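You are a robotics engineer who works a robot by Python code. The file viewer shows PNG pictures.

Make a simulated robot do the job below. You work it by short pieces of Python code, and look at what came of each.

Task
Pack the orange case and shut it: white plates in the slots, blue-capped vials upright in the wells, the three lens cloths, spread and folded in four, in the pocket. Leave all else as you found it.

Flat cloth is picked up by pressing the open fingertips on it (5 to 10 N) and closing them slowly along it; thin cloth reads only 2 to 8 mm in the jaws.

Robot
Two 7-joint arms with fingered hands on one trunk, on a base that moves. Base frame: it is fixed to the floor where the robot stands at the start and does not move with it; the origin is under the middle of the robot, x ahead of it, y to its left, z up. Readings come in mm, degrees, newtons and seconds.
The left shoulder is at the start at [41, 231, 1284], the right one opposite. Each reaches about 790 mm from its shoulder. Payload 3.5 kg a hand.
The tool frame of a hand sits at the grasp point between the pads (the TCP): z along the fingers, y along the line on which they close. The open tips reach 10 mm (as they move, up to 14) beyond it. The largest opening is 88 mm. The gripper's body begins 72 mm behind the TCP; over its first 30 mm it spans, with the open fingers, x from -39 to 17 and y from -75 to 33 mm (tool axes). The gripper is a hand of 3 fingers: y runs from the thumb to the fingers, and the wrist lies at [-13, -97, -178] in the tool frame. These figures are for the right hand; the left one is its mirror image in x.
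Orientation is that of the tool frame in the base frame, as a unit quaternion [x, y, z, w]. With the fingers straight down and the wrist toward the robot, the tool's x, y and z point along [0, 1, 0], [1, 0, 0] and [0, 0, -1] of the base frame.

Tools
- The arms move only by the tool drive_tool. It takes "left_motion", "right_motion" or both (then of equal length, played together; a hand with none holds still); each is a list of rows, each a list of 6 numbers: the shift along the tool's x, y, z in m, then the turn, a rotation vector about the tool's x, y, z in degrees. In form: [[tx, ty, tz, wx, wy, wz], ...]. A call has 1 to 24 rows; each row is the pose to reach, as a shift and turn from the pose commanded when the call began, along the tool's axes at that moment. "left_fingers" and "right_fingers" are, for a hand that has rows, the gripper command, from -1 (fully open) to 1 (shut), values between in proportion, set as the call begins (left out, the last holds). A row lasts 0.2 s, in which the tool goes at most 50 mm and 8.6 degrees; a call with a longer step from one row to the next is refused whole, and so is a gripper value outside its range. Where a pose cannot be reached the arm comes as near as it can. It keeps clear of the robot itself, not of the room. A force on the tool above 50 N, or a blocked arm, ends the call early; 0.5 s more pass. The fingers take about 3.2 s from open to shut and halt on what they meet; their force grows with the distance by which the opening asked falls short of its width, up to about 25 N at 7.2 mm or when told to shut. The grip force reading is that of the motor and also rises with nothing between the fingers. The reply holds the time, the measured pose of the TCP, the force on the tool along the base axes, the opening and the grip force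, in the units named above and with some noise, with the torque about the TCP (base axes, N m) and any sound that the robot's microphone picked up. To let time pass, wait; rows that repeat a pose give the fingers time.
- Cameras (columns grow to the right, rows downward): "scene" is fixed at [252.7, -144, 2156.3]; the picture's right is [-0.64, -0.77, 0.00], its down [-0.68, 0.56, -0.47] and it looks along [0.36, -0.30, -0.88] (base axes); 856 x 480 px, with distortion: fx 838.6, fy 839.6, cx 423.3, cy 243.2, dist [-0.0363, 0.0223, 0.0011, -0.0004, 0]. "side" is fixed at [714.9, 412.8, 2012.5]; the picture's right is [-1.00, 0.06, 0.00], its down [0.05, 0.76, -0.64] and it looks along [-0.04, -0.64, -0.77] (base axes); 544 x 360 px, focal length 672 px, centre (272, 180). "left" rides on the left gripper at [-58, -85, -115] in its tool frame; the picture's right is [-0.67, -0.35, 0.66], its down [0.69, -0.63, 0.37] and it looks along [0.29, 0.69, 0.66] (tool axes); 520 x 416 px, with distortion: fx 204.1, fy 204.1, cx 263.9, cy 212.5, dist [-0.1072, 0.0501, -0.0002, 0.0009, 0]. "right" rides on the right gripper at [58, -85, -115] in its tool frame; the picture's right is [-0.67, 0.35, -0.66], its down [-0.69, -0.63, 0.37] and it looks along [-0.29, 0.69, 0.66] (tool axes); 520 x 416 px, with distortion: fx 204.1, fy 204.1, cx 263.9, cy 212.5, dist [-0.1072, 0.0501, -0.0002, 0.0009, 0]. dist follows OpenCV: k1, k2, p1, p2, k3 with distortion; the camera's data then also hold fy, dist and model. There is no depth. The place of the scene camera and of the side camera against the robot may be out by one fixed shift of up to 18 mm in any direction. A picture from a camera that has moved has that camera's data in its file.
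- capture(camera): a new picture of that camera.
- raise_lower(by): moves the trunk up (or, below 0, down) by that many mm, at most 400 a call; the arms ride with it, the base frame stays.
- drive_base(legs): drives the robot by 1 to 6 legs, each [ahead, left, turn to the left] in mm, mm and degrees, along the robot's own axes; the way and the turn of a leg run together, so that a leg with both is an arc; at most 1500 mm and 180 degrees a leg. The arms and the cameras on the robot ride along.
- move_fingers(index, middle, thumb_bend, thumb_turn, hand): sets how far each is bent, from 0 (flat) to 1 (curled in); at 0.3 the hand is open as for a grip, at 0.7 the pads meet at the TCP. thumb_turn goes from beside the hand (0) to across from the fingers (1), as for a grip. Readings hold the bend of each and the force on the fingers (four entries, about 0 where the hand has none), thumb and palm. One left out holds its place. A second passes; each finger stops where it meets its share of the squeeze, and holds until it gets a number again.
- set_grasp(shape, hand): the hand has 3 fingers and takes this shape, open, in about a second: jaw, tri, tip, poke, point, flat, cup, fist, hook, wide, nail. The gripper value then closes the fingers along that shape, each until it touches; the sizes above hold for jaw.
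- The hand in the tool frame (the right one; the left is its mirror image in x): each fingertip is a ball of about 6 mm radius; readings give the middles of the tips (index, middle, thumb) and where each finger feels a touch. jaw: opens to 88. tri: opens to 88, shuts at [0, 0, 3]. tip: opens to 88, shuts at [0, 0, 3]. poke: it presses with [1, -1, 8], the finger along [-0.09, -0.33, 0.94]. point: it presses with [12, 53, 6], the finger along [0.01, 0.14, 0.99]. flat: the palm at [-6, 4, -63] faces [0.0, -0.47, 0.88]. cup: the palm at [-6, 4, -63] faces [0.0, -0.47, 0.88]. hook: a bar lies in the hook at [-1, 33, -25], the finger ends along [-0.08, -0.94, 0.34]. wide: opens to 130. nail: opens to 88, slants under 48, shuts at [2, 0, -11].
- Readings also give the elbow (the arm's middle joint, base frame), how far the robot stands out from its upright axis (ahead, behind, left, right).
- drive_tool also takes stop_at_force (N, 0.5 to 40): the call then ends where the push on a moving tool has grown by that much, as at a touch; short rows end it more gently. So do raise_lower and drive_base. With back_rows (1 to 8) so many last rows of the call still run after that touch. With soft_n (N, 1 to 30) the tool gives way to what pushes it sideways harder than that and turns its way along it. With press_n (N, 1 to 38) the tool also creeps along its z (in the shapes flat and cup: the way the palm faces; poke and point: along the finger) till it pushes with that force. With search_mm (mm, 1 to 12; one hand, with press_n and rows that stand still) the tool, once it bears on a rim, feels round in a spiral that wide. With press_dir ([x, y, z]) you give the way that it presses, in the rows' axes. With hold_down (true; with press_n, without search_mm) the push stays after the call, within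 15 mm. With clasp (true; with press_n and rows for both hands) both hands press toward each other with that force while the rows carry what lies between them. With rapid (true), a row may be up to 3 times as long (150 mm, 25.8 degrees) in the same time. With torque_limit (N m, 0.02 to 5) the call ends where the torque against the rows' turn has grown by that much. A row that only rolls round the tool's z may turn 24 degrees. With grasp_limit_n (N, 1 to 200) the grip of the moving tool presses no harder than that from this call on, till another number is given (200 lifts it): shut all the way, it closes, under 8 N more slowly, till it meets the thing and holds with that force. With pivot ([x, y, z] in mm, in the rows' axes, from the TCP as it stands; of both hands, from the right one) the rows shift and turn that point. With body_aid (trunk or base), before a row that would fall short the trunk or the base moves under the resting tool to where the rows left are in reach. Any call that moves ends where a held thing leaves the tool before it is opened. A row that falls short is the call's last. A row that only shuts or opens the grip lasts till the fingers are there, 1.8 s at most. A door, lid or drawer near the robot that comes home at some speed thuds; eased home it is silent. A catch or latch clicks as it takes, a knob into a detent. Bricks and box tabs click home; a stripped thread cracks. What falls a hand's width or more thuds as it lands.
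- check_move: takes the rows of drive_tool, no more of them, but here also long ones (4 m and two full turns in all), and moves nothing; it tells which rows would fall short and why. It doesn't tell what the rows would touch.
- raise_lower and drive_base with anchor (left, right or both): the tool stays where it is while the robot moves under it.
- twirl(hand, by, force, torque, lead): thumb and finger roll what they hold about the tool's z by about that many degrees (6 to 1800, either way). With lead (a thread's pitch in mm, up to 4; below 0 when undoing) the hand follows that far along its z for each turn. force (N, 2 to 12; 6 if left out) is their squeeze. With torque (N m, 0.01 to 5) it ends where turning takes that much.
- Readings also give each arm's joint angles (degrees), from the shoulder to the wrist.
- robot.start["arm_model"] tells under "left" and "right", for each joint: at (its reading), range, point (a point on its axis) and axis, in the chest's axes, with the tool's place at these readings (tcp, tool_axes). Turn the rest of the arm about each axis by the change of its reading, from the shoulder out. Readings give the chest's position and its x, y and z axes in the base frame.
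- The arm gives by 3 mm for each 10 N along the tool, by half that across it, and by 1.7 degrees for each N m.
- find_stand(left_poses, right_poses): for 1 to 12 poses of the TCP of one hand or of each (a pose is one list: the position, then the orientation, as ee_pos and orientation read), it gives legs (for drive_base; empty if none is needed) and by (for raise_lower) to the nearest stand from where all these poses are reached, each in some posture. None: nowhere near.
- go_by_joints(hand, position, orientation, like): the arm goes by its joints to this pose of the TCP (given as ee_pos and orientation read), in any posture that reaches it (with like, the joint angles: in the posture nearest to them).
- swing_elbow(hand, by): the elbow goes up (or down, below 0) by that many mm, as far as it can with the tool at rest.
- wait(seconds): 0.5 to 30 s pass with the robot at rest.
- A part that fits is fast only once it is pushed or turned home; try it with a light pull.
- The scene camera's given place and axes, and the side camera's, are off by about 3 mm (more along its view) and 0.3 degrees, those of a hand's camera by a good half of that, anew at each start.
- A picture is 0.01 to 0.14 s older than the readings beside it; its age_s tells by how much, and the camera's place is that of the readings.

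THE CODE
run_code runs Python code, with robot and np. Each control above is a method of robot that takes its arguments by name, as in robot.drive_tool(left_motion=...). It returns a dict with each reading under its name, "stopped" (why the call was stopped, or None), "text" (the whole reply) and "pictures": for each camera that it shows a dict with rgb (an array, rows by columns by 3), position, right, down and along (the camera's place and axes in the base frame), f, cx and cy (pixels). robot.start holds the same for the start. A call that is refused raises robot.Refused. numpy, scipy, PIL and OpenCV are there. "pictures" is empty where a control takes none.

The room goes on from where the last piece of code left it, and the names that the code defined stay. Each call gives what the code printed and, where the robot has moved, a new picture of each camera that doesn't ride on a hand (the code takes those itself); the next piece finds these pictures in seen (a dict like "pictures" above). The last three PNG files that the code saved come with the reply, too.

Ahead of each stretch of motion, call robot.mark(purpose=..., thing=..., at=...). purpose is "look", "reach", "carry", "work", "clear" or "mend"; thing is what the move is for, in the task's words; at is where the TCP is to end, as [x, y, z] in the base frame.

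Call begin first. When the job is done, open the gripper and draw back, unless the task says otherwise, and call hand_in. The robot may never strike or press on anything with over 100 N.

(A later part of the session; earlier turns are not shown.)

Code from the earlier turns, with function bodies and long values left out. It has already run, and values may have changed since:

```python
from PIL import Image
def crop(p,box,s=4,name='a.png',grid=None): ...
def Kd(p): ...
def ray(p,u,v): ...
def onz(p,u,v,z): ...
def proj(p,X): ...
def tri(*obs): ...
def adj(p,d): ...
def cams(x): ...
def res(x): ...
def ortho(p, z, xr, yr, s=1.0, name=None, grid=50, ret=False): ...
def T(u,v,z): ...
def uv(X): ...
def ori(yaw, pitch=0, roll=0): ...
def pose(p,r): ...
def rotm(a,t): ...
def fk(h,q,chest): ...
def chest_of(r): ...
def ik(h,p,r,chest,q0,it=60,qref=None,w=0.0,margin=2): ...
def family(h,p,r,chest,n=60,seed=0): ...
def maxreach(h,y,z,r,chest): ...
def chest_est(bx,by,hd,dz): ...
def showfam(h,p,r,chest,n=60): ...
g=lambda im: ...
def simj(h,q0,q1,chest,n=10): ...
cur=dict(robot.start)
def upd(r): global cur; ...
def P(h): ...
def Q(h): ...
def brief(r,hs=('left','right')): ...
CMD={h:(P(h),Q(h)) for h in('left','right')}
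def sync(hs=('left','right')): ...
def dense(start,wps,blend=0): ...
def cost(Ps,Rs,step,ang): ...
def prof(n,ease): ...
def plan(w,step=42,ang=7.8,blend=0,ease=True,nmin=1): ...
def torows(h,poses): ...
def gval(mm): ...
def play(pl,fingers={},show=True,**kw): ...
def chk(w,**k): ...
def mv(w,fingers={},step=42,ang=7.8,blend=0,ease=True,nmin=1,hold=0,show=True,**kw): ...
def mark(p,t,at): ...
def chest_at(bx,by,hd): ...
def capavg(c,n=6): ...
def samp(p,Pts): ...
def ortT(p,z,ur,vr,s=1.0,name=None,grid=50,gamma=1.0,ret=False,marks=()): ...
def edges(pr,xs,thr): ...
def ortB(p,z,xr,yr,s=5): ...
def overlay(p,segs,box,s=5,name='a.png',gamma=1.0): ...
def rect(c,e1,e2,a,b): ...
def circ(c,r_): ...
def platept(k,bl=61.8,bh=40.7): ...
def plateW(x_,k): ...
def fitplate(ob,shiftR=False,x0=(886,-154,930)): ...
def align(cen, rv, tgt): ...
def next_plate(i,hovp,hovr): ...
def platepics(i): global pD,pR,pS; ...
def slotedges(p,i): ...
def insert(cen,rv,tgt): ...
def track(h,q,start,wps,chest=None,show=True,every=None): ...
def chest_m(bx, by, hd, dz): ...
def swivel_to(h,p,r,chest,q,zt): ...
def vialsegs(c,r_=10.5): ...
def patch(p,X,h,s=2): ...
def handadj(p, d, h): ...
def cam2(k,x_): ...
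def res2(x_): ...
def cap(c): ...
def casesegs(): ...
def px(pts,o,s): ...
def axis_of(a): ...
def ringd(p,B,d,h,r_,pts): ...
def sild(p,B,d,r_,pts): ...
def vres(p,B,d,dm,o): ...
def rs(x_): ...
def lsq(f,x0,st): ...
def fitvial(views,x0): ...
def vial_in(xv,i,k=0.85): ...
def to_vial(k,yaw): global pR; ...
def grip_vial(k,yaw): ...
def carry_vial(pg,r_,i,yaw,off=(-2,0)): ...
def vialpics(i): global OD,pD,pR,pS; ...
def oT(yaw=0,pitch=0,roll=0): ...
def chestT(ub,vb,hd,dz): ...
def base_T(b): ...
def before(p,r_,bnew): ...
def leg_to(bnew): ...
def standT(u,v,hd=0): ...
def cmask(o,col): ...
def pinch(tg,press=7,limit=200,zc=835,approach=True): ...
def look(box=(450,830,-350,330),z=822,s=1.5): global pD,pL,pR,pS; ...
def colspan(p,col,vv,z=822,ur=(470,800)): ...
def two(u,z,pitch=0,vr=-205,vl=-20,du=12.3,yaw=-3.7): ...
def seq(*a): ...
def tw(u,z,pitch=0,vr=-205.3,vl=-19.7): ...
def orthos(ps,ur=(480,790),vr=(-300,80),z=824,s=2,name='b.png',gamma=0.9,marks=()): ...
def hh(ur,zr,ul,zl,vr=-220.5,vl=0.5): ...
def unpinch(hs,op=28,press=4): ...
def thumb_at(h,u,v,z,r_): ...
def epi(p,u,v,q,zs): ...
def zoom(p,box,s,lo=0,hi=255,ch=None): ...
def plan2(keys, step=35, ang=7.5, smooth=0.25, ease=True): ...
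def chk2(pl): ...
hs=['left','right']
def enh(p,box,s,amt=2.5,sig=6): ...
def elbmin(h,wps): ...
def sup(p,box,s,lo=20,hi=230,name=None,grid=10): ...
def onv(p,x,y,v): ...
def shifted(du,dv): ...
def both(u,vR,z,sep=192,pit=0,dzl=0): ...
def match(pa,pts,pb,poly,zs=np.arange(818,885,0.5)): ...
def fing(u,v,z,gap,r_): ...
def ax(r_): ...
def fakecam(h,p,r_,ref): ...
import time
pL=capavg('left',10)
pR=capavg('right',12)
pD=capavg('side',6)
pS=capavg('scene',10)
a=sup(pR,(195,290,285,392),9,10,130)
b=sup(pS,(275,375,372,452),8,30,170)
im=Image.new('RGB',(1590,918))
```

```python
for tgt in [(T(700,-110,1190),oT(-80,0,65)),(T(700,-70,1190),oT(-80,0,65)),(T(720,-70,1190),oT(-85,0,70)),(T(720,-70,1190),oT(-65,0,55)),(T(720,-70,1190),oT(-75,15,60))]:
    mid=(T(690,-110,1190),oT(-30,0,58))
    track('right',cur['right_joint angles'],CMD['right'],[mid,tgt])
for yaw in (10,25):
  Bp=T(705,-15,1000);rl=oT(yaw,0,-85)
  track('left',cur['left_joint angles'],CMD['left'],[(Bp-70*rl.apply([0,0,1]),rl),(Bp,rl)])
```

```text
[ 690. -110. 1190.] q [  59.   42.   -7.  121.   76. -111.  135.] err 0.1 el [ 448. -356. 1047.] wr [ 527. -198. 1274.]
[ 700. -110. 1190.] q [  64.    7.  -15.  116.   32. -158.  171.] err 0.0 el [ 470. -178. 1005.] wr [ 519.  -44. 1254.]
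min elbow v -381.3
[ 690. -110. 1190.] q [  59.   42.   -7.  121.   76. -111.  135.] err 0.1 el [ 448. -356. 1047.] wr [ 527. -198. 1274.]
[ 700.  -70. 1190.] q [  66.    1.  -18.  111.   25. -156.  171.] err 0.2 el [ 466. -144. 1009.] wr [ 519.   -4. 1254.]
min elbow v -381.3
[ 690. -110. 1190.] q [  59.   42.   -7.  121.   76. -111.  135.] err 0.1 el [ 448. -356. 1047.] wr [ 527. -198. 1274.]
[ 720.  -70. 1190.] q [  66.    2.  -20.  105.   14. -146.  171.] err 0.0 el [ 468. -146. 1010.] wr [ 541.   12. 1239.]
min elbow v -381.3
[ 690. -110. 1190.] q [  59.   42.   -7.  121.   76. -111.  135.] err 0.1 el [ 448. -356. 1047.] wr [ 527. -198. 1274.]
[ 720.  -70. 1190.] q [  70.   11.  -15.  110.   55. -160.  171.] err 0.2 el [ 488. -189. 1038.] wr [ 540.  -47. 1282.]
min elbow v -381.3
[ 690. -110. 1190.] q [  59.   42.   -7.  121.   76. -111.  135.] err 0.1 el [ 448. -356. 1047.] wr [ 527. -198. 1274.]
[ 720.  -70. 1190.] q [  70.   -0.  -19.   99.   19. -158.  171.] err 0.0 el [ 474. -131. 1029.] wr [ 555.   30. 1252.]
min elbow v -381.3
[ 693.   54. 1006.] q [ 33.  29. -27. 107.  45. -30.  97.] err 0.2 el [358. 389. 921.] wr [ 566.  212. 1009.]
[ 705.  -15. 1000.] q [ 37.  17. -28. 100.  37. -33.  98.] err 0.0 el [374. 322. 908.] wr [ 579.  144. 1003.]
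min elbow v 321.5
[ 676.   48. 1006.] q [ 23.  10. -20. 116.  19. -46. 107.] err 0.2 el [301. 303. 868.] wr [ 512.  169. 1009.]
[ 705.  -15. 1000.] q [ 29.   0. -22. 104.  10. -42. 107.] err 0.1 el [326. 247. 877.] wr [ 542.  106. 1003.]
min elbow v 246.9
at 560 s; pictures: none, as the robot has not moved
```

```python
wR=[(T(690,-105,1190),oT(-28,0,50)),(T(718,-70,1190),oT(-57,0,55))]
wL=[(T(665,85,990),oT(-10,5,-70)),(T(662,70,1000),oT(18,0,-82))]
track('right',cur['right_joint angles'],CMD['right'],wR);track('left',cur['left_joint angles'],CMD['left'],wL)
pl=plan2([{'right':a,'left':b} for a,b in zip(wR,wL)],step=25,ang=5.5);t=chk2(pl);print(t)
mark('reach','grey lens cloth',wL[-1][0])
if t.startswith('every row'): r=play(pl,{'left':gval(44)})
time.sleep(2.5)
look()
```

```text
[ 690. -105. 1190.] q [  65.   45.  -12.  118.   84. -115.  136.] err 0.1 el [ 458. -362. 1081.] wr [ 537. -187. 1295.]
[ 718.  -70. 1190.] q [  70.   22.  -19.  113.   66. -151.  171.] err 0.1 el [ 493. -244. 1056.] wr [ 537.  -72. 1282.]
min elbow v -381.3
[665.  85. 990.] q [ 53.  59. -54. 107.  78. -14.  75.] err 0.2 el [ 398.  483. 1057.] wr [ 583.  265. 1036.]
[ 662.   70. 1000.] q [ 25.  26. -24. 118.  29. -42. 111.] err 0.1 el [317. 382. 896.] wr [ 515.  209. 1012.]
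min elbow v 382.1
every row is in reach sep [292, 289, 286, 283, 280, 277, 273, 267, 261, 255, 249, 244, 242]
t=564.1 stopped=None
 right [694.2, -193.6, 1190.3] uv=[ 717.3  -70.1 1190.3] yaw,roll,pitch=[-67.   54.9   0.2] F=[-2.3, 4.4, 0.2] gap=0.0 gf=15.0 ff=[0.0, 0.0, 0.0, 0.1, 0.0, 0.1]
    q=[70.7, 22.5, -19.3, 113.6, 68.0, -153.2, 172.9] elbow_uv=[ 492. -245. 1059.]
 left [664.2, -44.1, 999.9] uv=[661.8  71.9 999.9] yaw,roll,pitch=[  8.8 -81.9  -1. ] F=[0.7, 2.9, 1.9] gap=42.8 gf=0.1 ff=[0.0, 0.1, 0.1, 0.0, 0.0, 0.0]
    q=[24.8, 26.6, -23.4, 118.9, 30.8, -42.6, 110.3] elbow_uv=[314. 382. 897.]
  * left joints allow a turn about the tool's z of: [320.0, -60.0]
  * right joints allow a turn about the tool's z of: [20.0, -360.0]
at 565 s; pictures: scene, side, a.png
```

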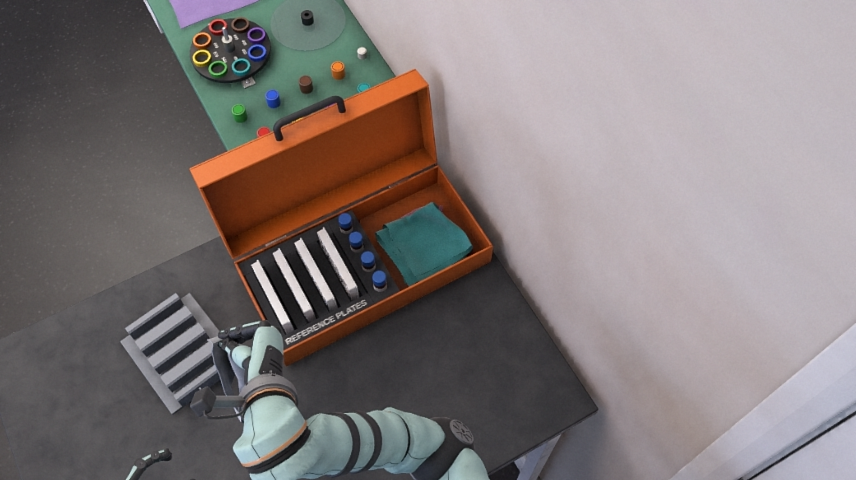

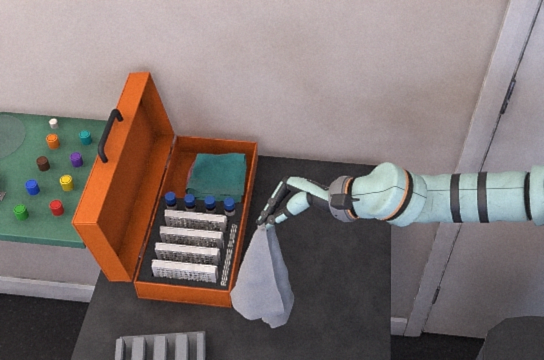

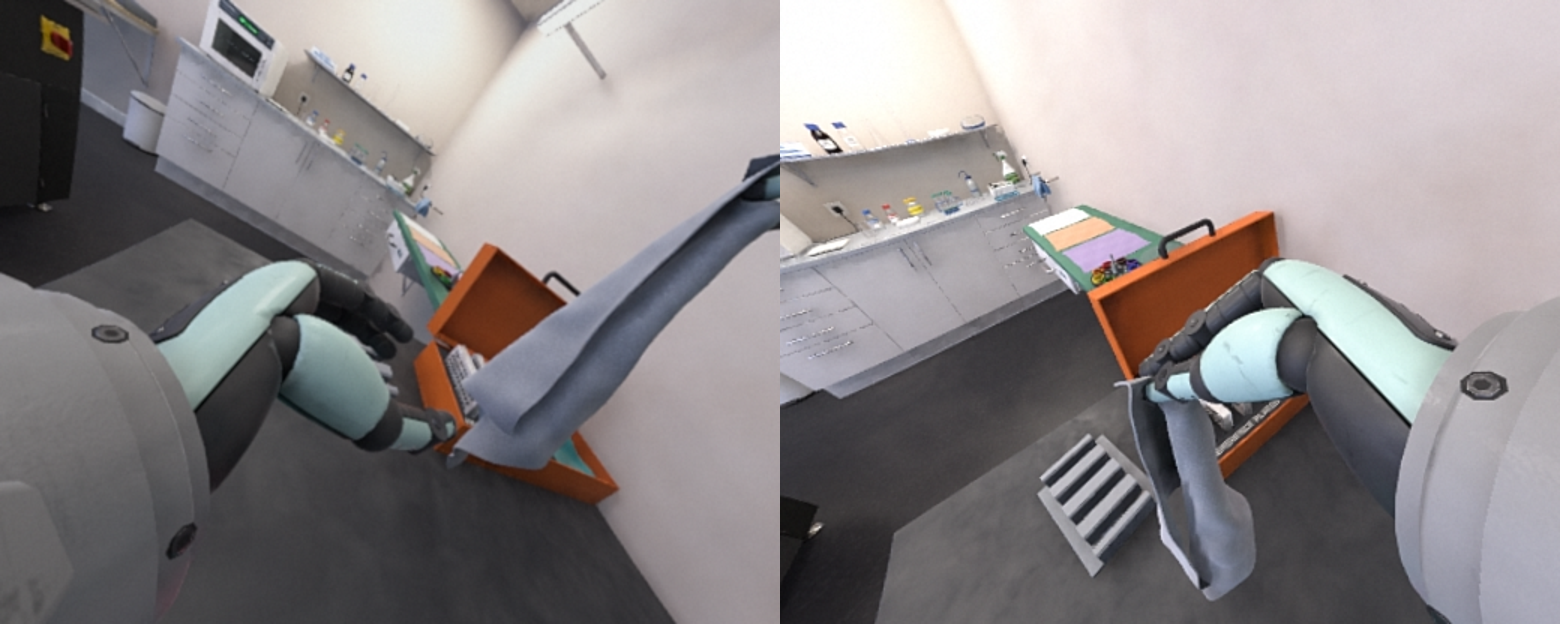

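```python
pL=capavg('left',8);pR=capavg('right',8);pD=capavg('side',6)
a=sup(pL,(285,170,445,325),6,30,190);b=sup(pR,(225,290,325,410),6,20,170)
im=Image.new('RGB',(1560,930));im.paste(a,(0,0));im.paste(b,(960,0));im.save('a.png')
sup(pD,(220,215,310,335),8,30,220,'b.png')
```

```text
at 565 s; pictures: a.png, b.png
```

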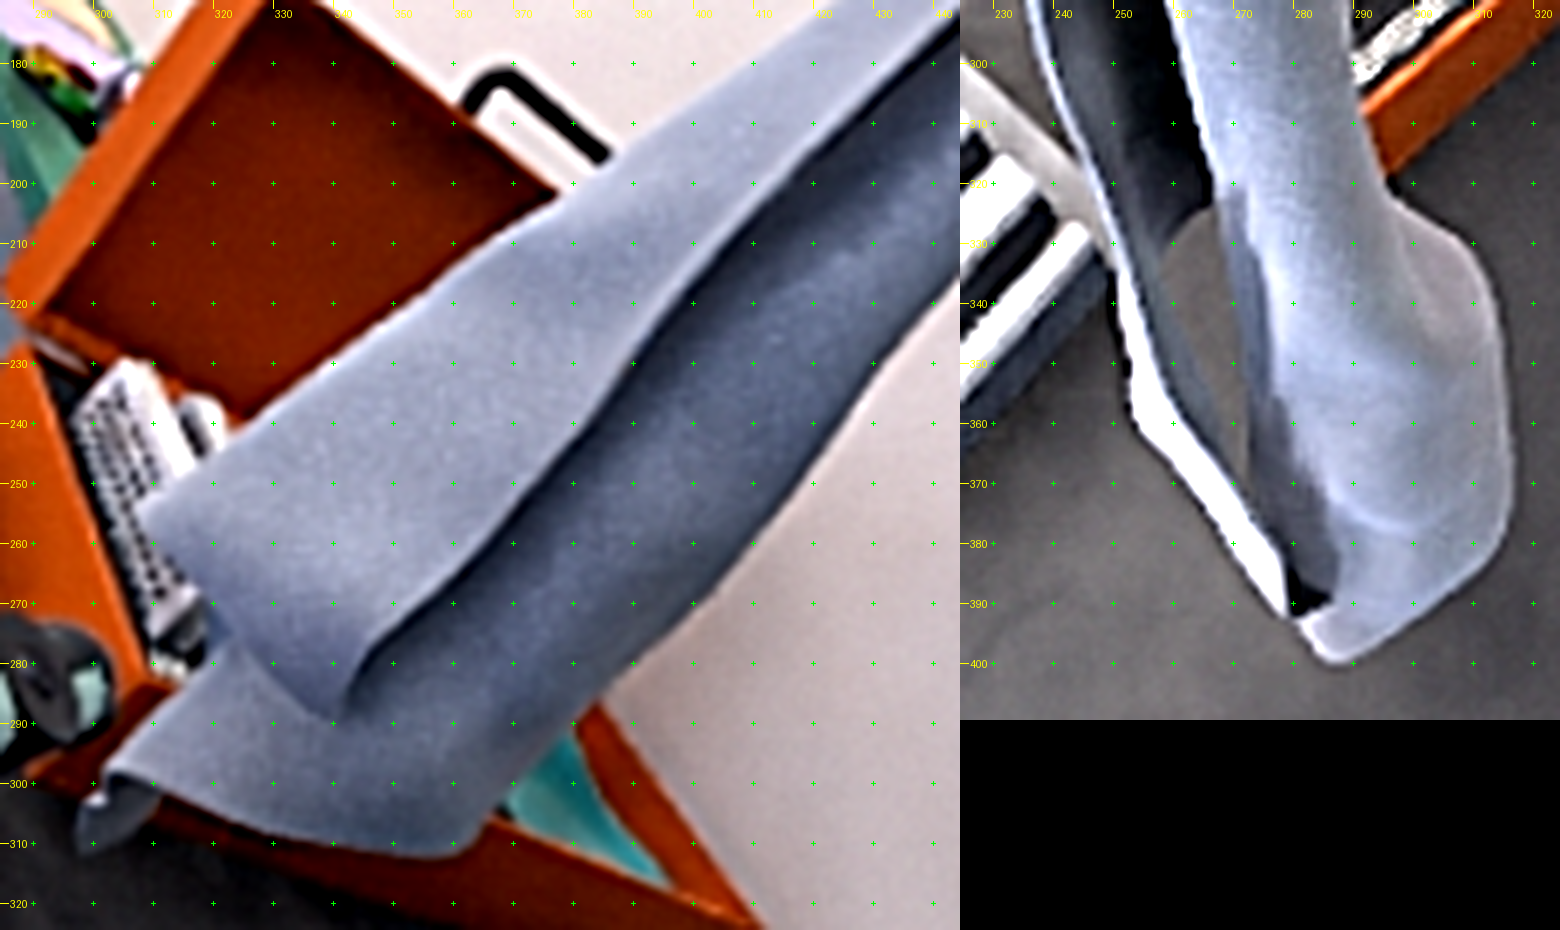

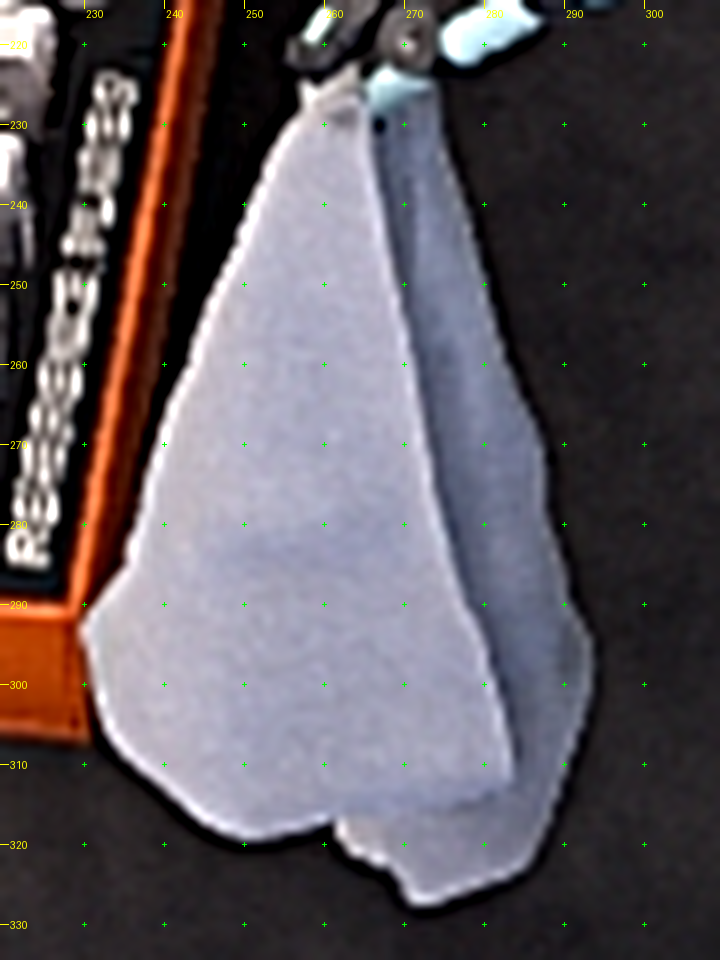

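```python
for n,obs in dict(B=[(pL,340,288.5),(pD,283.5,312),(pR,279.5,392)],B1=[(pL,345,279),(pD,283,309),(pR,279,391)],Dc=[(pL,298.5,311),(pD,272,327.5)],Dc2=[(pL,303,298),(pD,272,327.5),(pR,287,400)],Cc=[(pL,361,311.5),(pD,286,321),(pR,313,383)]).items():
    X,e=tri(*obs);print(n,uv(X),e)
zs=np.arange(880,1200,0.5)
print(match(pL,[(345,279),(355,270),(368,256),(385,233),(405,207),(430,183)],pD,[(283.5,312),(282,303),(279,293),(275,280),(271,258),(267,240),(265,228)],zs))
print(match(pL,[(333,286),(325,277),(317,267),(309,256)],pD,[(283.5,312),(275,315),(262,316.5),(251,319.5),(243,316),(233,307)],zs))
print(match(pL,[(333,286),(325,277),(317,267),(309,256)],pR,[(279.5,392),(270,380),(262,369),(254,360),(252,345)],zs))
```

```text
B [680.6 -36.4 978.6] [2.5, 1.5, 3.1]
B1 [681.6 -35.3 990. ] [1.0, 1.8, 1.1]
Dc [701.1 -48.5 900.4] [1.2, 1.2]
Dc2 [692.  -33.9 927.5] [5.6, 8.0, 13.2]
Cc [667.4 -59.7 962.1] [14.4, 27.2, 15.3]
[[680.0, -33.0, 990.0, 0.0], [682.0, -35.0, 1004.0, 0.1], [684.0, -34.0, 1024.0, 0.1], [689.0, -32.0, 1052.0, 0.5], [691.0, -26.0, 1082.0, 0.1], [697.0, -32.0, 1112.0, 0.0]]
[[688.0, -39.0, 970.0, 0.1], [702.0, -35.0, 968.0, 0.1], [719.0, -32.0, 964.0, 0.2], [737.0, -26.0, 964.0, 0.0]]
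[[685.0, -34.0, 972.0, 0.4], [700.0, -33.0, 969.0, 0.2], [718.0, -31.0, 966.0, 0.3], [742.0, -30.0, 961.0, 0.1]]
at 565 s; pictures: none, as the robot has not moved
```

```python
ch=chest_of(cur);qL=np.array(cur['left_joint angles']);qR=np.array(cur['right_joint angles'])
for dv,du in ((0,0),(60,20),(120,20)):
    print('--- shift',du,dv)
    track('right',qR,CMD['right'],[(T(718+du,-70+dv,1190),oT(-57,0,55))])
    for yaw,pit,roll in ((40,0,-80),(55,0,-80),(55,0,-60),(70,0,-80)):
        rl=oT(yaw,pit,roll);Bp=T(700+du,-33+dv,995)
        print(yaw,pit,roll,end=' ');track('left',qL,CMD['left'],[(Bp,rl)])
```

```text
--- shift 0 0
[ 718.  -70. 1190.] q [  70.   23.  -19.  113.   66. -151.  171.] err 0.2 el [ 492. -246. 1057.] wr [ 537.  -72. 1282.]
min elbow v -245.6
40 0 -80 [700. -33. 995.] q [ 26. -13. -25. 102. -19. -53. 121.] err 0.1 el [298. 179. 881.] wr [ 512.   41. 1013.]
min elbow v 179.4
55 0 -80 [700. -33. 995.] q [ 25. -22. -27.  96. -44. -60. 140.] err 0.1 el [284. 138. 894.] wr [ 499.  -11. 1013.]
min elbow v 137.5
55 0 -60 [700. -33. 995.] q [ 37. -19. -27.  97. -19. -92. 134.] err 0.1 el [335. 140. 915.] wr [ 513.  -20. 1073.]
min elbow v 140.3
70 0 -80 [700. -33. 995.] q [ 33. -22. -32.  86. -49. -83. 166.] err 0.1 el [314. 130. 910.] wr [ 500.  -63. 1013.]
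min elbow v 129.7
--- shift 20 60
[ 738.  -10. 1190.] q [  76.   18.  -26.  103.   59. -144.  171.] err 0.2 el [ 503. -208. 1079.] wr [ 557.  -12. 1282.]
min elbow v -245.6
40 0 -80 [720.  27. 995.] q [ 27.  -4. -20. 106.  -7. -53. 119.] err 0.1 el [313. 226. 875.] wr [ 532.  101. 1013.]
min elbow v 226.3
55 0 -80 [720.  27. 995.] q [ 24. -18. -20. 102. -35. -56. 130.] err 0.1 el [288. 161. 885.] wr [ 519.   49. 1013.]
min elbow v 160.7
55 0 -60 [720.  27. 995.] q [ 37. -11. -23. 103. -10. -92. 131.] err 0.1 el [350. 183. 904.] wr [ 533.   40. 1073.]
min elbow v 182.9
70 0 -80 [720.  27. 995.] q [ 28. -22. -23.  93. -53. -70. 152.] err 0.1 el [297. 137. 899.] wr [ 520.   -3. 1013.]
min elbow v 137.1
--- shift 20 120
[ 738.   50. 1190.] q [  80.    9.  -28.   94.   51. -142.  171.] err 0.2 el [ 501. -155. 1086.] wr [ 557.   48. 1282.]
min elbow v -245.6
40 0 -80 [720.  87. 995.] q [ 25.   5. -17. 112.   3. -54. 117.] err 0.2 el [311. 277. 871.] wr [ 532.  161. 1013.]
min elbow v 277.0
55 0 -80 [720.  87. 995.] q [ 22. -10. -16. 110. -23. -57. 125.] err 0.1 el [287. 202. 871.] wr [ 519.  109. 1013.]
min elbow v 202.2
55 0 -60 [720.  87. 995.] q [ 35.  -3. -20. 111.  -1. -94. 128.] err 0.1 el [350. 228. 893.] wr [ 533.  100. 1073.]
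min elbow v 227.8
70 0 -80 [720.  87. 995.] q [ 22. -22. -16. 103. -49. -61. 139.] err 0.2 el [277. 146. 888.] wr [ 520.   57. 1013.]
min elbow v 145.7
at 565 s; pictures: none, as the robot has not moved
```

```python
rl=oT(58,0,-72)
wR=[(T(728,-20,1190),oT(-57,0,55)),(T(735,35,1190),oT(-57,0,55))]
wL=[(T(652,100,1005),oT(40,0,-78)),(T(655,110,1012),rl)]
pl=plan2([{'right':a,'left':b} for a,b in zip(wR,wL)],step=16,ang=5);t=chk2(pl);print(t)
pl2=plan2([{'right':a,'left':b} for a,b in zip(wR+[wR[-1]],wL+[(T(720,70,990),rl)])],step=16,ang=5);t2=chk2(pl2);print(t2)
mark('reach','grey lens cloth',wL[-1][0])
if t.startswith('every row') and t2.startswith('every row'): r=play(pl,{'left':gval(36)})
time.sleep(2.5)
look()
```

```text
every row is in reach sep [241, 239, 237, 235, 232, 227, 221, 215, 211, 209]
every row is in reach sep [241, 239, 237, 235, 231, 226, 220, 214, 209, 205, 203, 202, 202, 202, 203]
t=567.4 stopped=None
 right [729.6, -93.7, 1190.1] uv=[ 734.8   34.4 1190.1] yaw,roll,pitch=[-67.1  54.8   0. ] F=[-2.6, 1.7, 0.4] gap=0.0 gf=14.9 ff=[0.0, 0.0, 0.0, 0.0, 0.0, 0.1]
    q=[78.2, 7.4, -24.5, 97.1, 50.0, -144.7, 168.6] elbow_uv=[ 496. -155. 1075.]
 left [664.0, -3.9, 1011.5] uv=[ 654.6  111.5 1011.5] yaw,roll,pitch=[ 47.6 -71.9   0.3] F=[0.0, 2.7, -0.8] gap=36.0 gf=0.2 ff=[0.0, 0.0, 0.0, 0.1, 0.1, 0.1]
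    q=[23.1, 4.6, -28.6, 127.5, -8.1, -91.7, 139.8] elbow_uv=[298. 271. 867.]
  * left joints allow a turn about the tool's z of: [260.0, -10.0]
  * right joints allow a turn about the tool's z of: [20.0, -360.0]
at 571 s; pictures: scene, side, a.png
```

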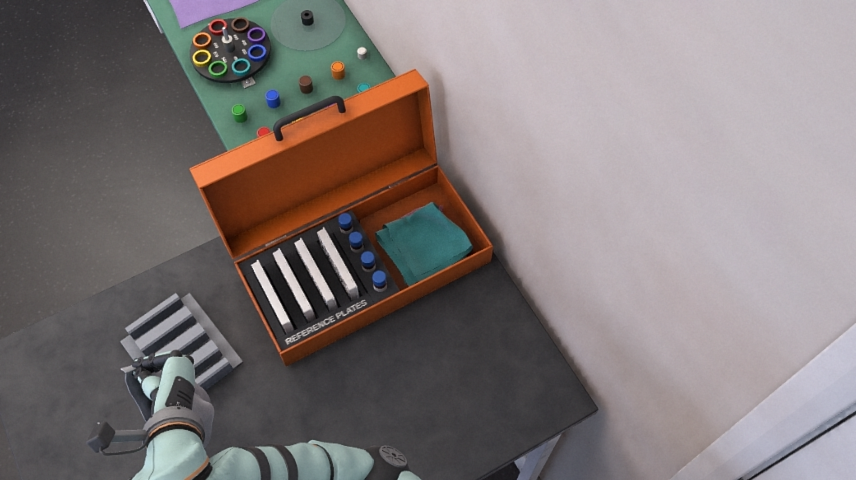

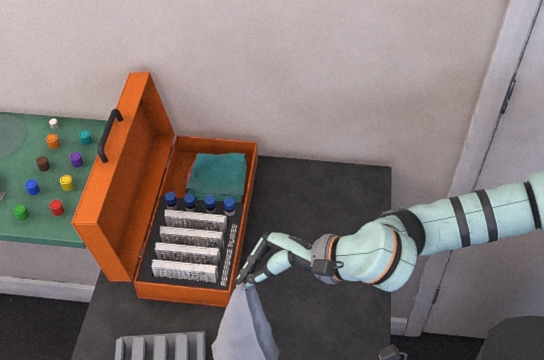

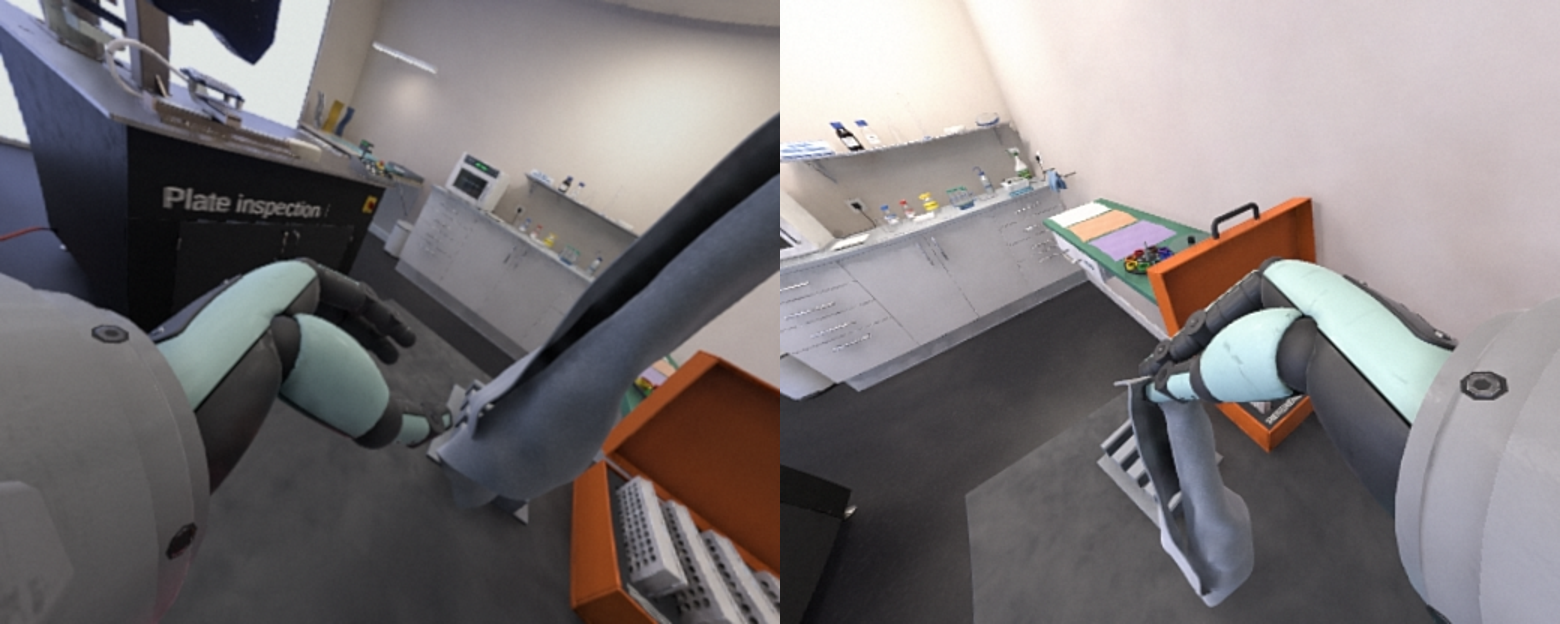

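```python
pL=capavg('left',10);pR=capavg('right',10)
a=sup(pL,(275,190,425,345),6,10,140);b=sup(pR,(225,295,325,412),7,20,170)
im=Image.new('RGB',(1600,930));im.paste(a,(0,0));im.paste(b,(900,0));im.save('a.png')
print(uv(pL['position']),proj(pL,[T(698,69,975),T(698,71,1000),T(701,71,1025),T(718,72,968)]),proj(pR,[T(698,69,975),T(698,71,1000),T(701,71,1025),T(718,72,968)]))
```

```text
[ 529.4   88.4 1100.2] [[313.1 286.3]
 [326.5 268.4]
 [344.2 248.2]
 [313.2 278.5]] [[281.7 392.2]
 [278.1 389.5]
 [273.7 382.4]
 [270.9 379.8]]
at 571 s; pictures: a.png
```

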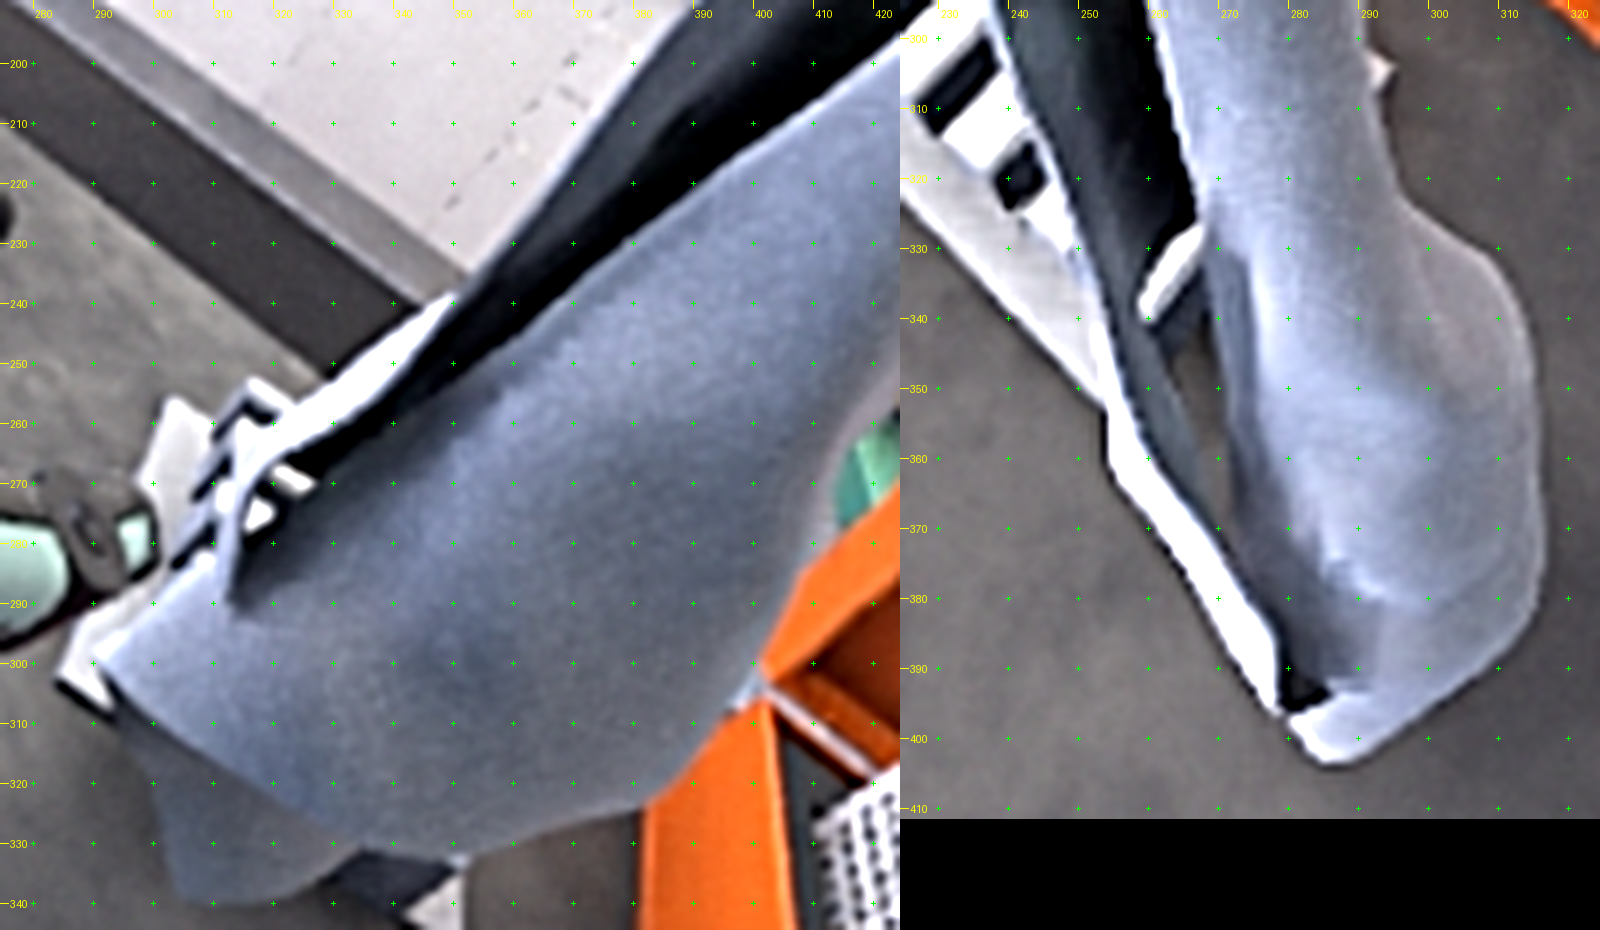

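```python
X,e=tri((pL,313.5,291),(pR,286,393));print('tip',uv(X),e)
zs=np.arange(930,1150,0.5)
print('edge',match(pL,[(315,275),(322,266),(335,257),(348,243),(362,226),(380,203)],pR,[(279,396),(278,386),(272,374),(264,363),(257,351),(252,335),(246,318),(238,297)],zs))
for x,y in ((278,396),(268,381),(254,360),(267,361),(272,355),(274,372),(280,385),(286,378),(276,340),(267,322)):
    print((x,y),[uv(onz(pR,x,y,z)).round()[:2].tolist() for z in (940,970,1000,1030)])
for x,y in ((326,272),(340,261),(358,249),(320,282),(290,300)):
    o,rr=ray(pL,x,y);print((x,y),[uv(o+rr*d).round().tolist() for d in (180,200,220,240)])
```

```text
tip [694.3  65.8 973.8] [0.5, 0.5]
edge [[696.0, 75.0, 988.0, 0.9], [693.0, 76.0, 1002.0, 1.8], [752.0, 67.0, 987.0, 0.0], [742.0, 68.0, 1014.0, 0.0], [684.0, 74.0, 1055.0, 0.4], [681.0, 75.0, 1076.0, 2.0]]
(278, 396) [[704.0, 75.0], [699.0, 75.0], [694.0, 75.0], [688.0, 75.0]]
(268, 381) [[726.0, 76.0], [719.0, 76.0], [712.0, 76.0], [705.0, 75.0]]
(254, 360) [[761.0, 77.0], [751.0, 77.0], [741.0, 76.0], [731.0, 76.0]]
(267, 361) [[747.0, 62.0], [738.0, 63.0], [729.0, 64.0], [720.0, 65.0]]
(272, 355) [[748.0, 51.0], [740.0, 53.0], [731.0, 54.0], [722.0, 56.0]]
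(274, 372) [[729.0, 62.0], [722.0, 63.0], [714.0, 64.0], [707.0, 65.0]]
(280, 385) [[712.0, 66.0], [706.0, 66.0], [700.0, 67.0], [694.0, 67.0]]
(286, 378) [[712.0, 53.0], [706.0, 55.0], [700.0, 56.0], [694.0, 58.0]]
(276, 340) [[762.0, 32.0], [752.0, 36.0], [741.0, 39.0], [731.0, 42.0]]
(267, 322) [[795.0, 26.0], [782.0, 30.0], [769.0, 33.0], [756.0, 37.0]]
(326, 272) [[682.0, 71.0, 1006.0], [699.0, 69.0, 996.0], [716.0, 67.0, 986.0], [733.0, 65.0, 975.0]]
(340, 261) [[689.0, 68.0, 1019.0], [706.0, 66.0, 1010.0], [724.0, 64.0, 1001.0], [742.0, 61.0, 992.0]]
(358, 249) [[695.0, 63.0, 1034.0], [714.0, 60.0, 1027.0], [732.0, 58.0, 1020.0], [750.0, 55.0, 1012.0]]
(320, 282) [[677.0, 70.0, 999.0], [693.0, 68.0, 987.0], [710.0, 66.0, 976.0], [726.0, 64.0, 965.0]]
(290, 300) [[660.0, 79.0, 977.0], [675.0, 78.0, 963.0], [689.0, 77.0, 950.0], [704.0, 76.0, 936.0]]
at 571 s; pictures: none, as the robot has not moved
```

```python
rl=oT(66,0,-74)
tt=np.array(cur['left_fingertips'][2]);print(tt)
def th(u,v,z): return (T(u,v,z)-rl.apply(tt),rl)
wp=[th(675,66,1003),th(715,63,997)]
t=chk({'left':wp},blend=6);print(t,[uv(a[0]) for a in wp])
track('left',cur['left_joint angles'],CMD['left'],wp)
mark('reach','grey lens cloth',wp[-1][0])
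if t.startswith('every row'): r=mv({'left':wp},step=11,blend=6)
time.sleep(1.5)
pL=capavg('left',4);pR=capavg('right',4)
a=sup(pL,(220,170,400,340),5,10,160);b=sup(pR,(205,285,325,412),6,20,170)
im=Image.new('RGB',(1620,850));im.paste(a,(0,0));im.paste(b,(900,0));im.save('a.png')
```

```text
[  0.  -25.3   1.8]
every row is in reach [array([ 683.7,   89.8, 1003.5]), array([723.7,  86.8, 997.5])]
[ 684.   90. 1004.] q [ 28.  -2. -31. 115. -21. -91. 149.] err 0.1 el [316. 236. 875.] wr [ 485.   72. 1040.]
[724.  87. 998.] q [ 33.  -1. -28. 106. -20. -87. 151.] err 0.0 el [342. 236. 888.] wr [ 525.   69. 1034.]
min elbow v 235.5
t=573.4 stopped=None
 left [728.6, -38.6, 997.6] uv=[724.2  88.5 997.6] yaw,roll,pitch=[ 56.8 -73.9  -0.9] F=[2.1, 3.4, 1.6] gap=36.0 gf=0.0 ff=[0.0, 0.0, 0.0, 0.0, 0.0, 0.0]
    q=[32.5, -1.0, -27.2, 107.0, -19.8, -87.1, 150.2] elbow_uv=[339. 234. 887.]
  * left joints allow a turn about the tool's z of: [320.0, -10.0]
at 574 s; pictures: scene, side, a.png
```

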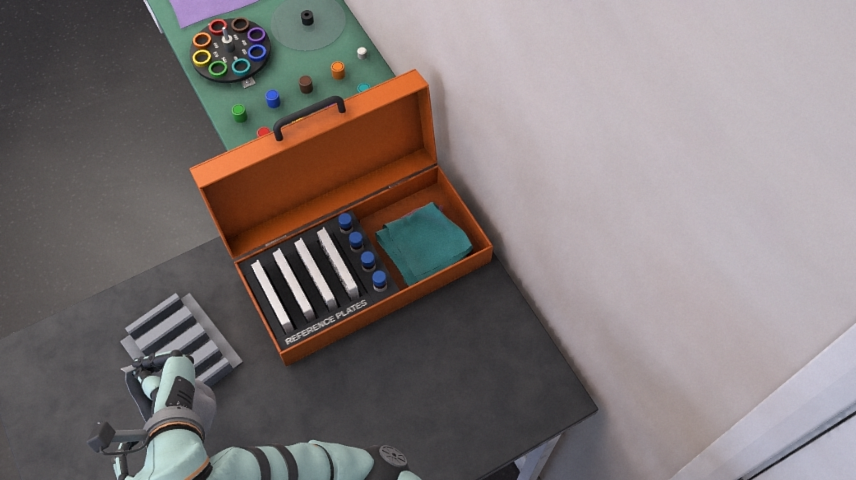

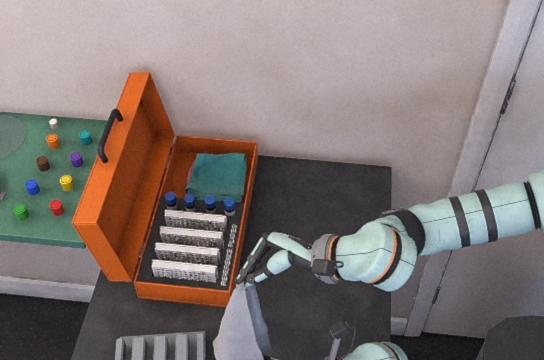

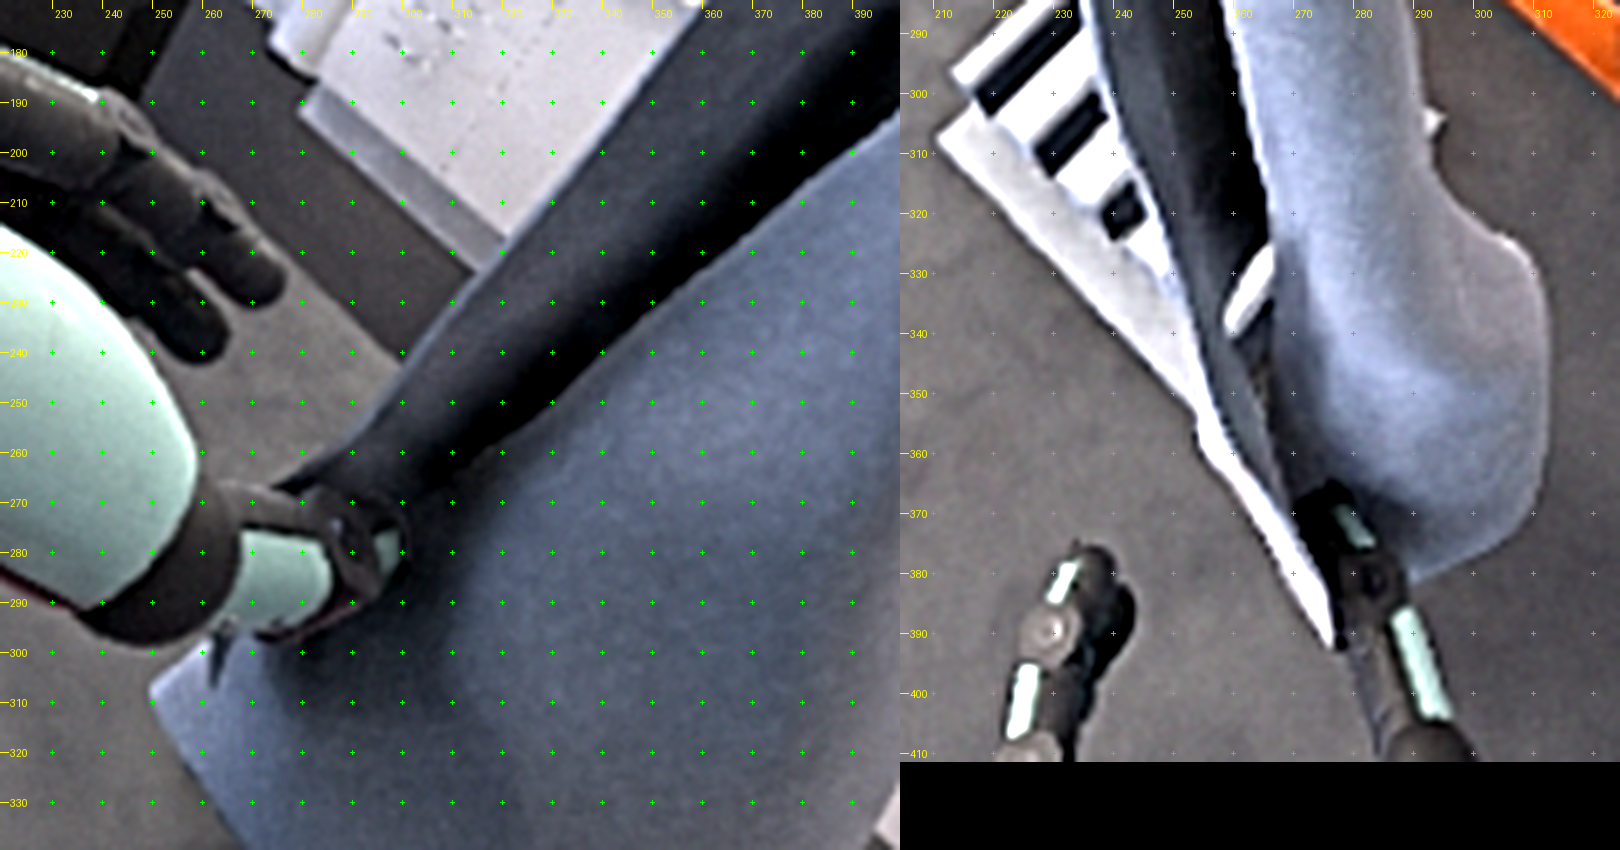

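```python
p0=CMD['left'][0];p1=p0-10*rl.apply([0,1,0])
rows=[(p0+(p1-p0)*s,rl) for s in (0.1,0.25,0.4,0.55,0.7,0.85,1,1,1,1)]
r=play({'left':rows},{'left':1.0},grasp_limit_n=14)
print(r['left_fingertips'])
if r['left_grip_force']>10:
    keys=[{'left':(T(715,125,1020),oT(45,0,-65)),'right':(T(725,15,1180),oT(-48,0,52))}]
    pl=plan2(keys,step=16,ang=5);t=chk2(pl);print(t)
    mark('work','grey lens cloth',keys[-1]['left'][0])
    if t.startswith('every row'): r=play(pl)
look()
```

```text
t=576.7 stopped=None
 left [722.5, -46.5, 997.5] uv=[719.6  79.7 997.5] yaw,roll,pitch=[ 56.8 -73.9  -0.9] F=[-0.2, 3.5, 0.6] gap=0.0 gf=14.7 ff=[0.0, 0.0, 0.0, 0.0, 0.0, 0.1]
    q=[32.2, -2.2, -28.1, 106.8, -21.0, -87.7, 150.6] elbow_uv=[336. 228. 887.]
  * left_mean force: [-0.14, 3.46, 0.61]
  * right_mean force: [-3.16, 0.73, -0.59]
  * left joints allow a turn about the tool's z of: [310.0, -10.0]
[[-6.1, 0.4, 2.9], [9.4, -1.3, 4.0], [0.3, -6.9, 3.9]]
every row is in reach sep [195, 193, 192, 192, 193, 194]
t=578.5 stopped=None
 left [726.1, 1.0, 1020.3] uv=[ 714.9  127.1 1020.3] yaw,roll,pitch=[ 34.8 -65.    0.1] F=[1.6, 1.8, 1.4] gap=0.0 gf=14.2 ff=[0.0, 0.0, 0.0, 0.0, 0.1, 0.1]
    q=[34.0, 15.1, -18.0, 119.9, 19.6, -88.0, 127.9] elbow_uv=[359. 320. 901.]
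 right [715.8, -111.4, 1180.4] uv=[ 724.3   14.6 1180.4] yaw,roll,pitch=[-57.9  52.2   0.1] F=[-3.3, 2.6, 0.2] gap=0.0 gf=15.3 ff=[0.0, 0.0, 0.1, 0.0, 0.0, 0.1]
    q=[74.1, 12.8, -22.0, 104.8, 57.1, -141.0, 159.6] elbow_uv=[ 496. -190. 1061.]
  * left joints allow a turn about the tool's z of: [330.0, -40.0]
  * right joints allow a turn about the tool's z of: [20.0, -360.0]
at 579 s; pictures: scene, side, a.png
```

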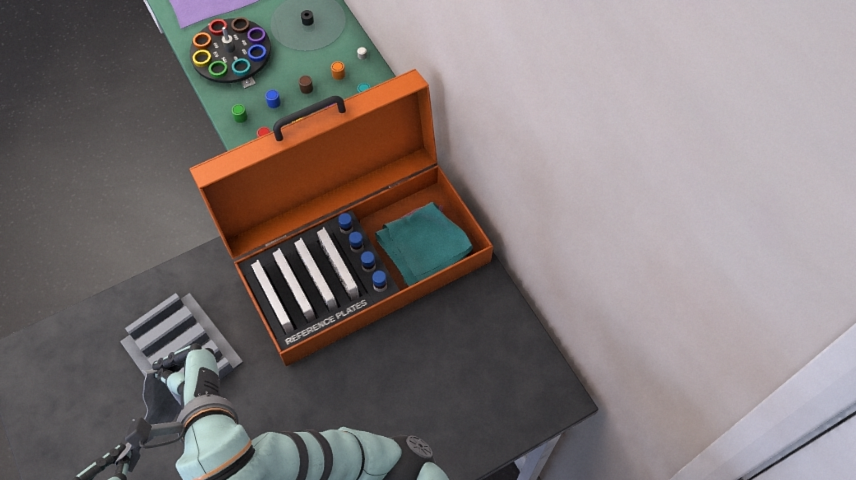

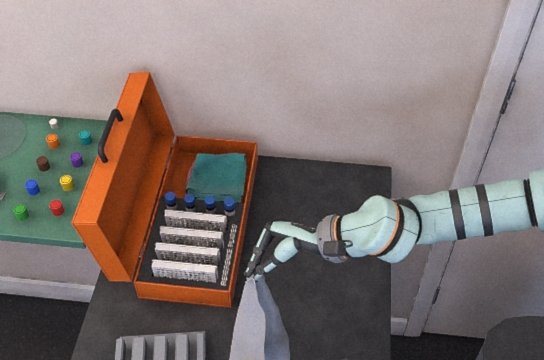

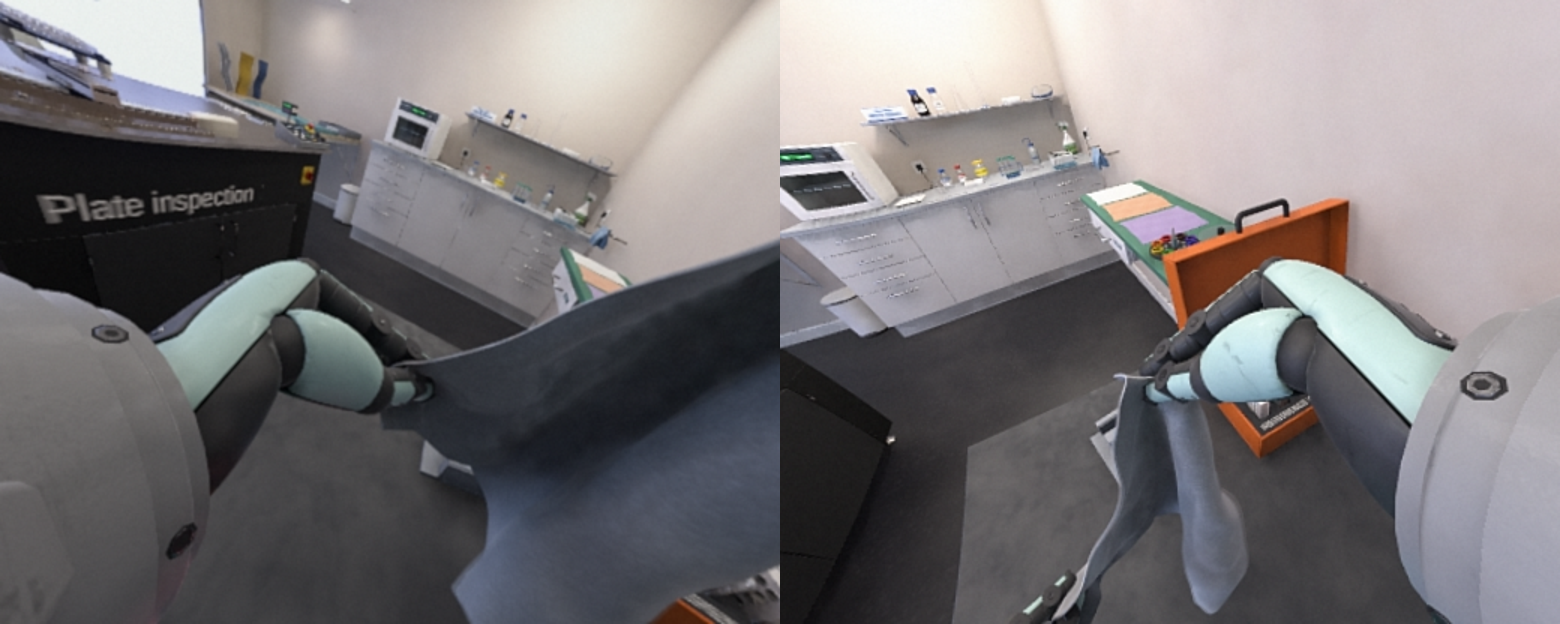

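```python
keys=[{'left':(T(690,165,1060),oT(22,0,-45)),'right':(T(700,0,1150),oT(-25,0,52))},
      {'left':(T(640,178,1100),oT(0,0,-15)),'right':(T(640,-14,1100),oT(0,0,52))}]
for h in hs: track(h,cur[h+'_joint angles'],CMD[h],[k[h] for k in keys])
pl=plan2(keys,step=20,ang=5);t=chk2(pl);print(t)
mark('work','grey lens cloth',keys[-1]['left'][0])
if t.startswith('every row') and elbmin('right',[k['right'] for k in keys])>-455: r=play(pl)
time.sleep(2)
look()
```

```text
[ 690.  165. 1060.] q [  45.   29.   -7.  120.   68. -109.  112.] err 0.1 el [410. 384. 962.] wr [ 550.  254. 1177.]
[ 640.  178. 1100.] q [  63.   45.  -17.  118.  105. -133.  110.] err 0.0 el [ 454.  425. 1072.] wr [ 543.  236. 1268.]
min elbow v 318.8
[ 700.    0. 1150.] q [  64.   25.  -18.  114.   66. -115.  134.] err 0.0 el [ 478. -264. 1030.] wr [ 550.  -93. 1250.]
[ 640.  -14. 1100.] q [  50.   29.  -11.  121.   82. -100.  104.] err 0.1 el [ 431. -311.  981.] wr [ 543. -162. 1200.]
min elbow v -310.8
every row is in reach sep [192, 188, 186, 185, 185, 186, 186, 185, 184, 184, 184, 185, 188, 190, 192]
t=583.6 stopped=None
 left [662.1, 65.7, 1099.8] uv=[ 640.6  179.7 1099.8] yaw,roll,pitch=[ -9.7 -14.9   0. ] F=[2.9, -0.5, -0.2] gap=0.0 gf=14.4 ff=[0.1, 0.0, 0.0, 0.0, 0.0, 0.1]
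    q=[63.3, 47.0, -17.9, 118.4, 104.6, -130.8, 109.5] elbow_uv=[ 449.  432. 1079.]
 right [627.3, -125.2, 1100.1] uv=[ 639.5  -14.4 1100.1] yaw,roll,pitch=[-10.   52.2  -0.2] F=[0.5, 0.8, 1.0] gap=0.0 gf=14.8 ff=[0.0, 0.1, 0.0, 0.1, 0.1, 0.0]
    q=[49.8, 27.6, -10.0, 121.0, 81.8, -101.6, 104.8] elbow_uv=[ 430. -306.  978.]
  * left joints allow a turn about the tool's z of: [120.0, -90.0]
  * right joints allow a turn about the tool's z of: [100.0, -140.0]
at 585 s; pictures: scene, side, a.png
```

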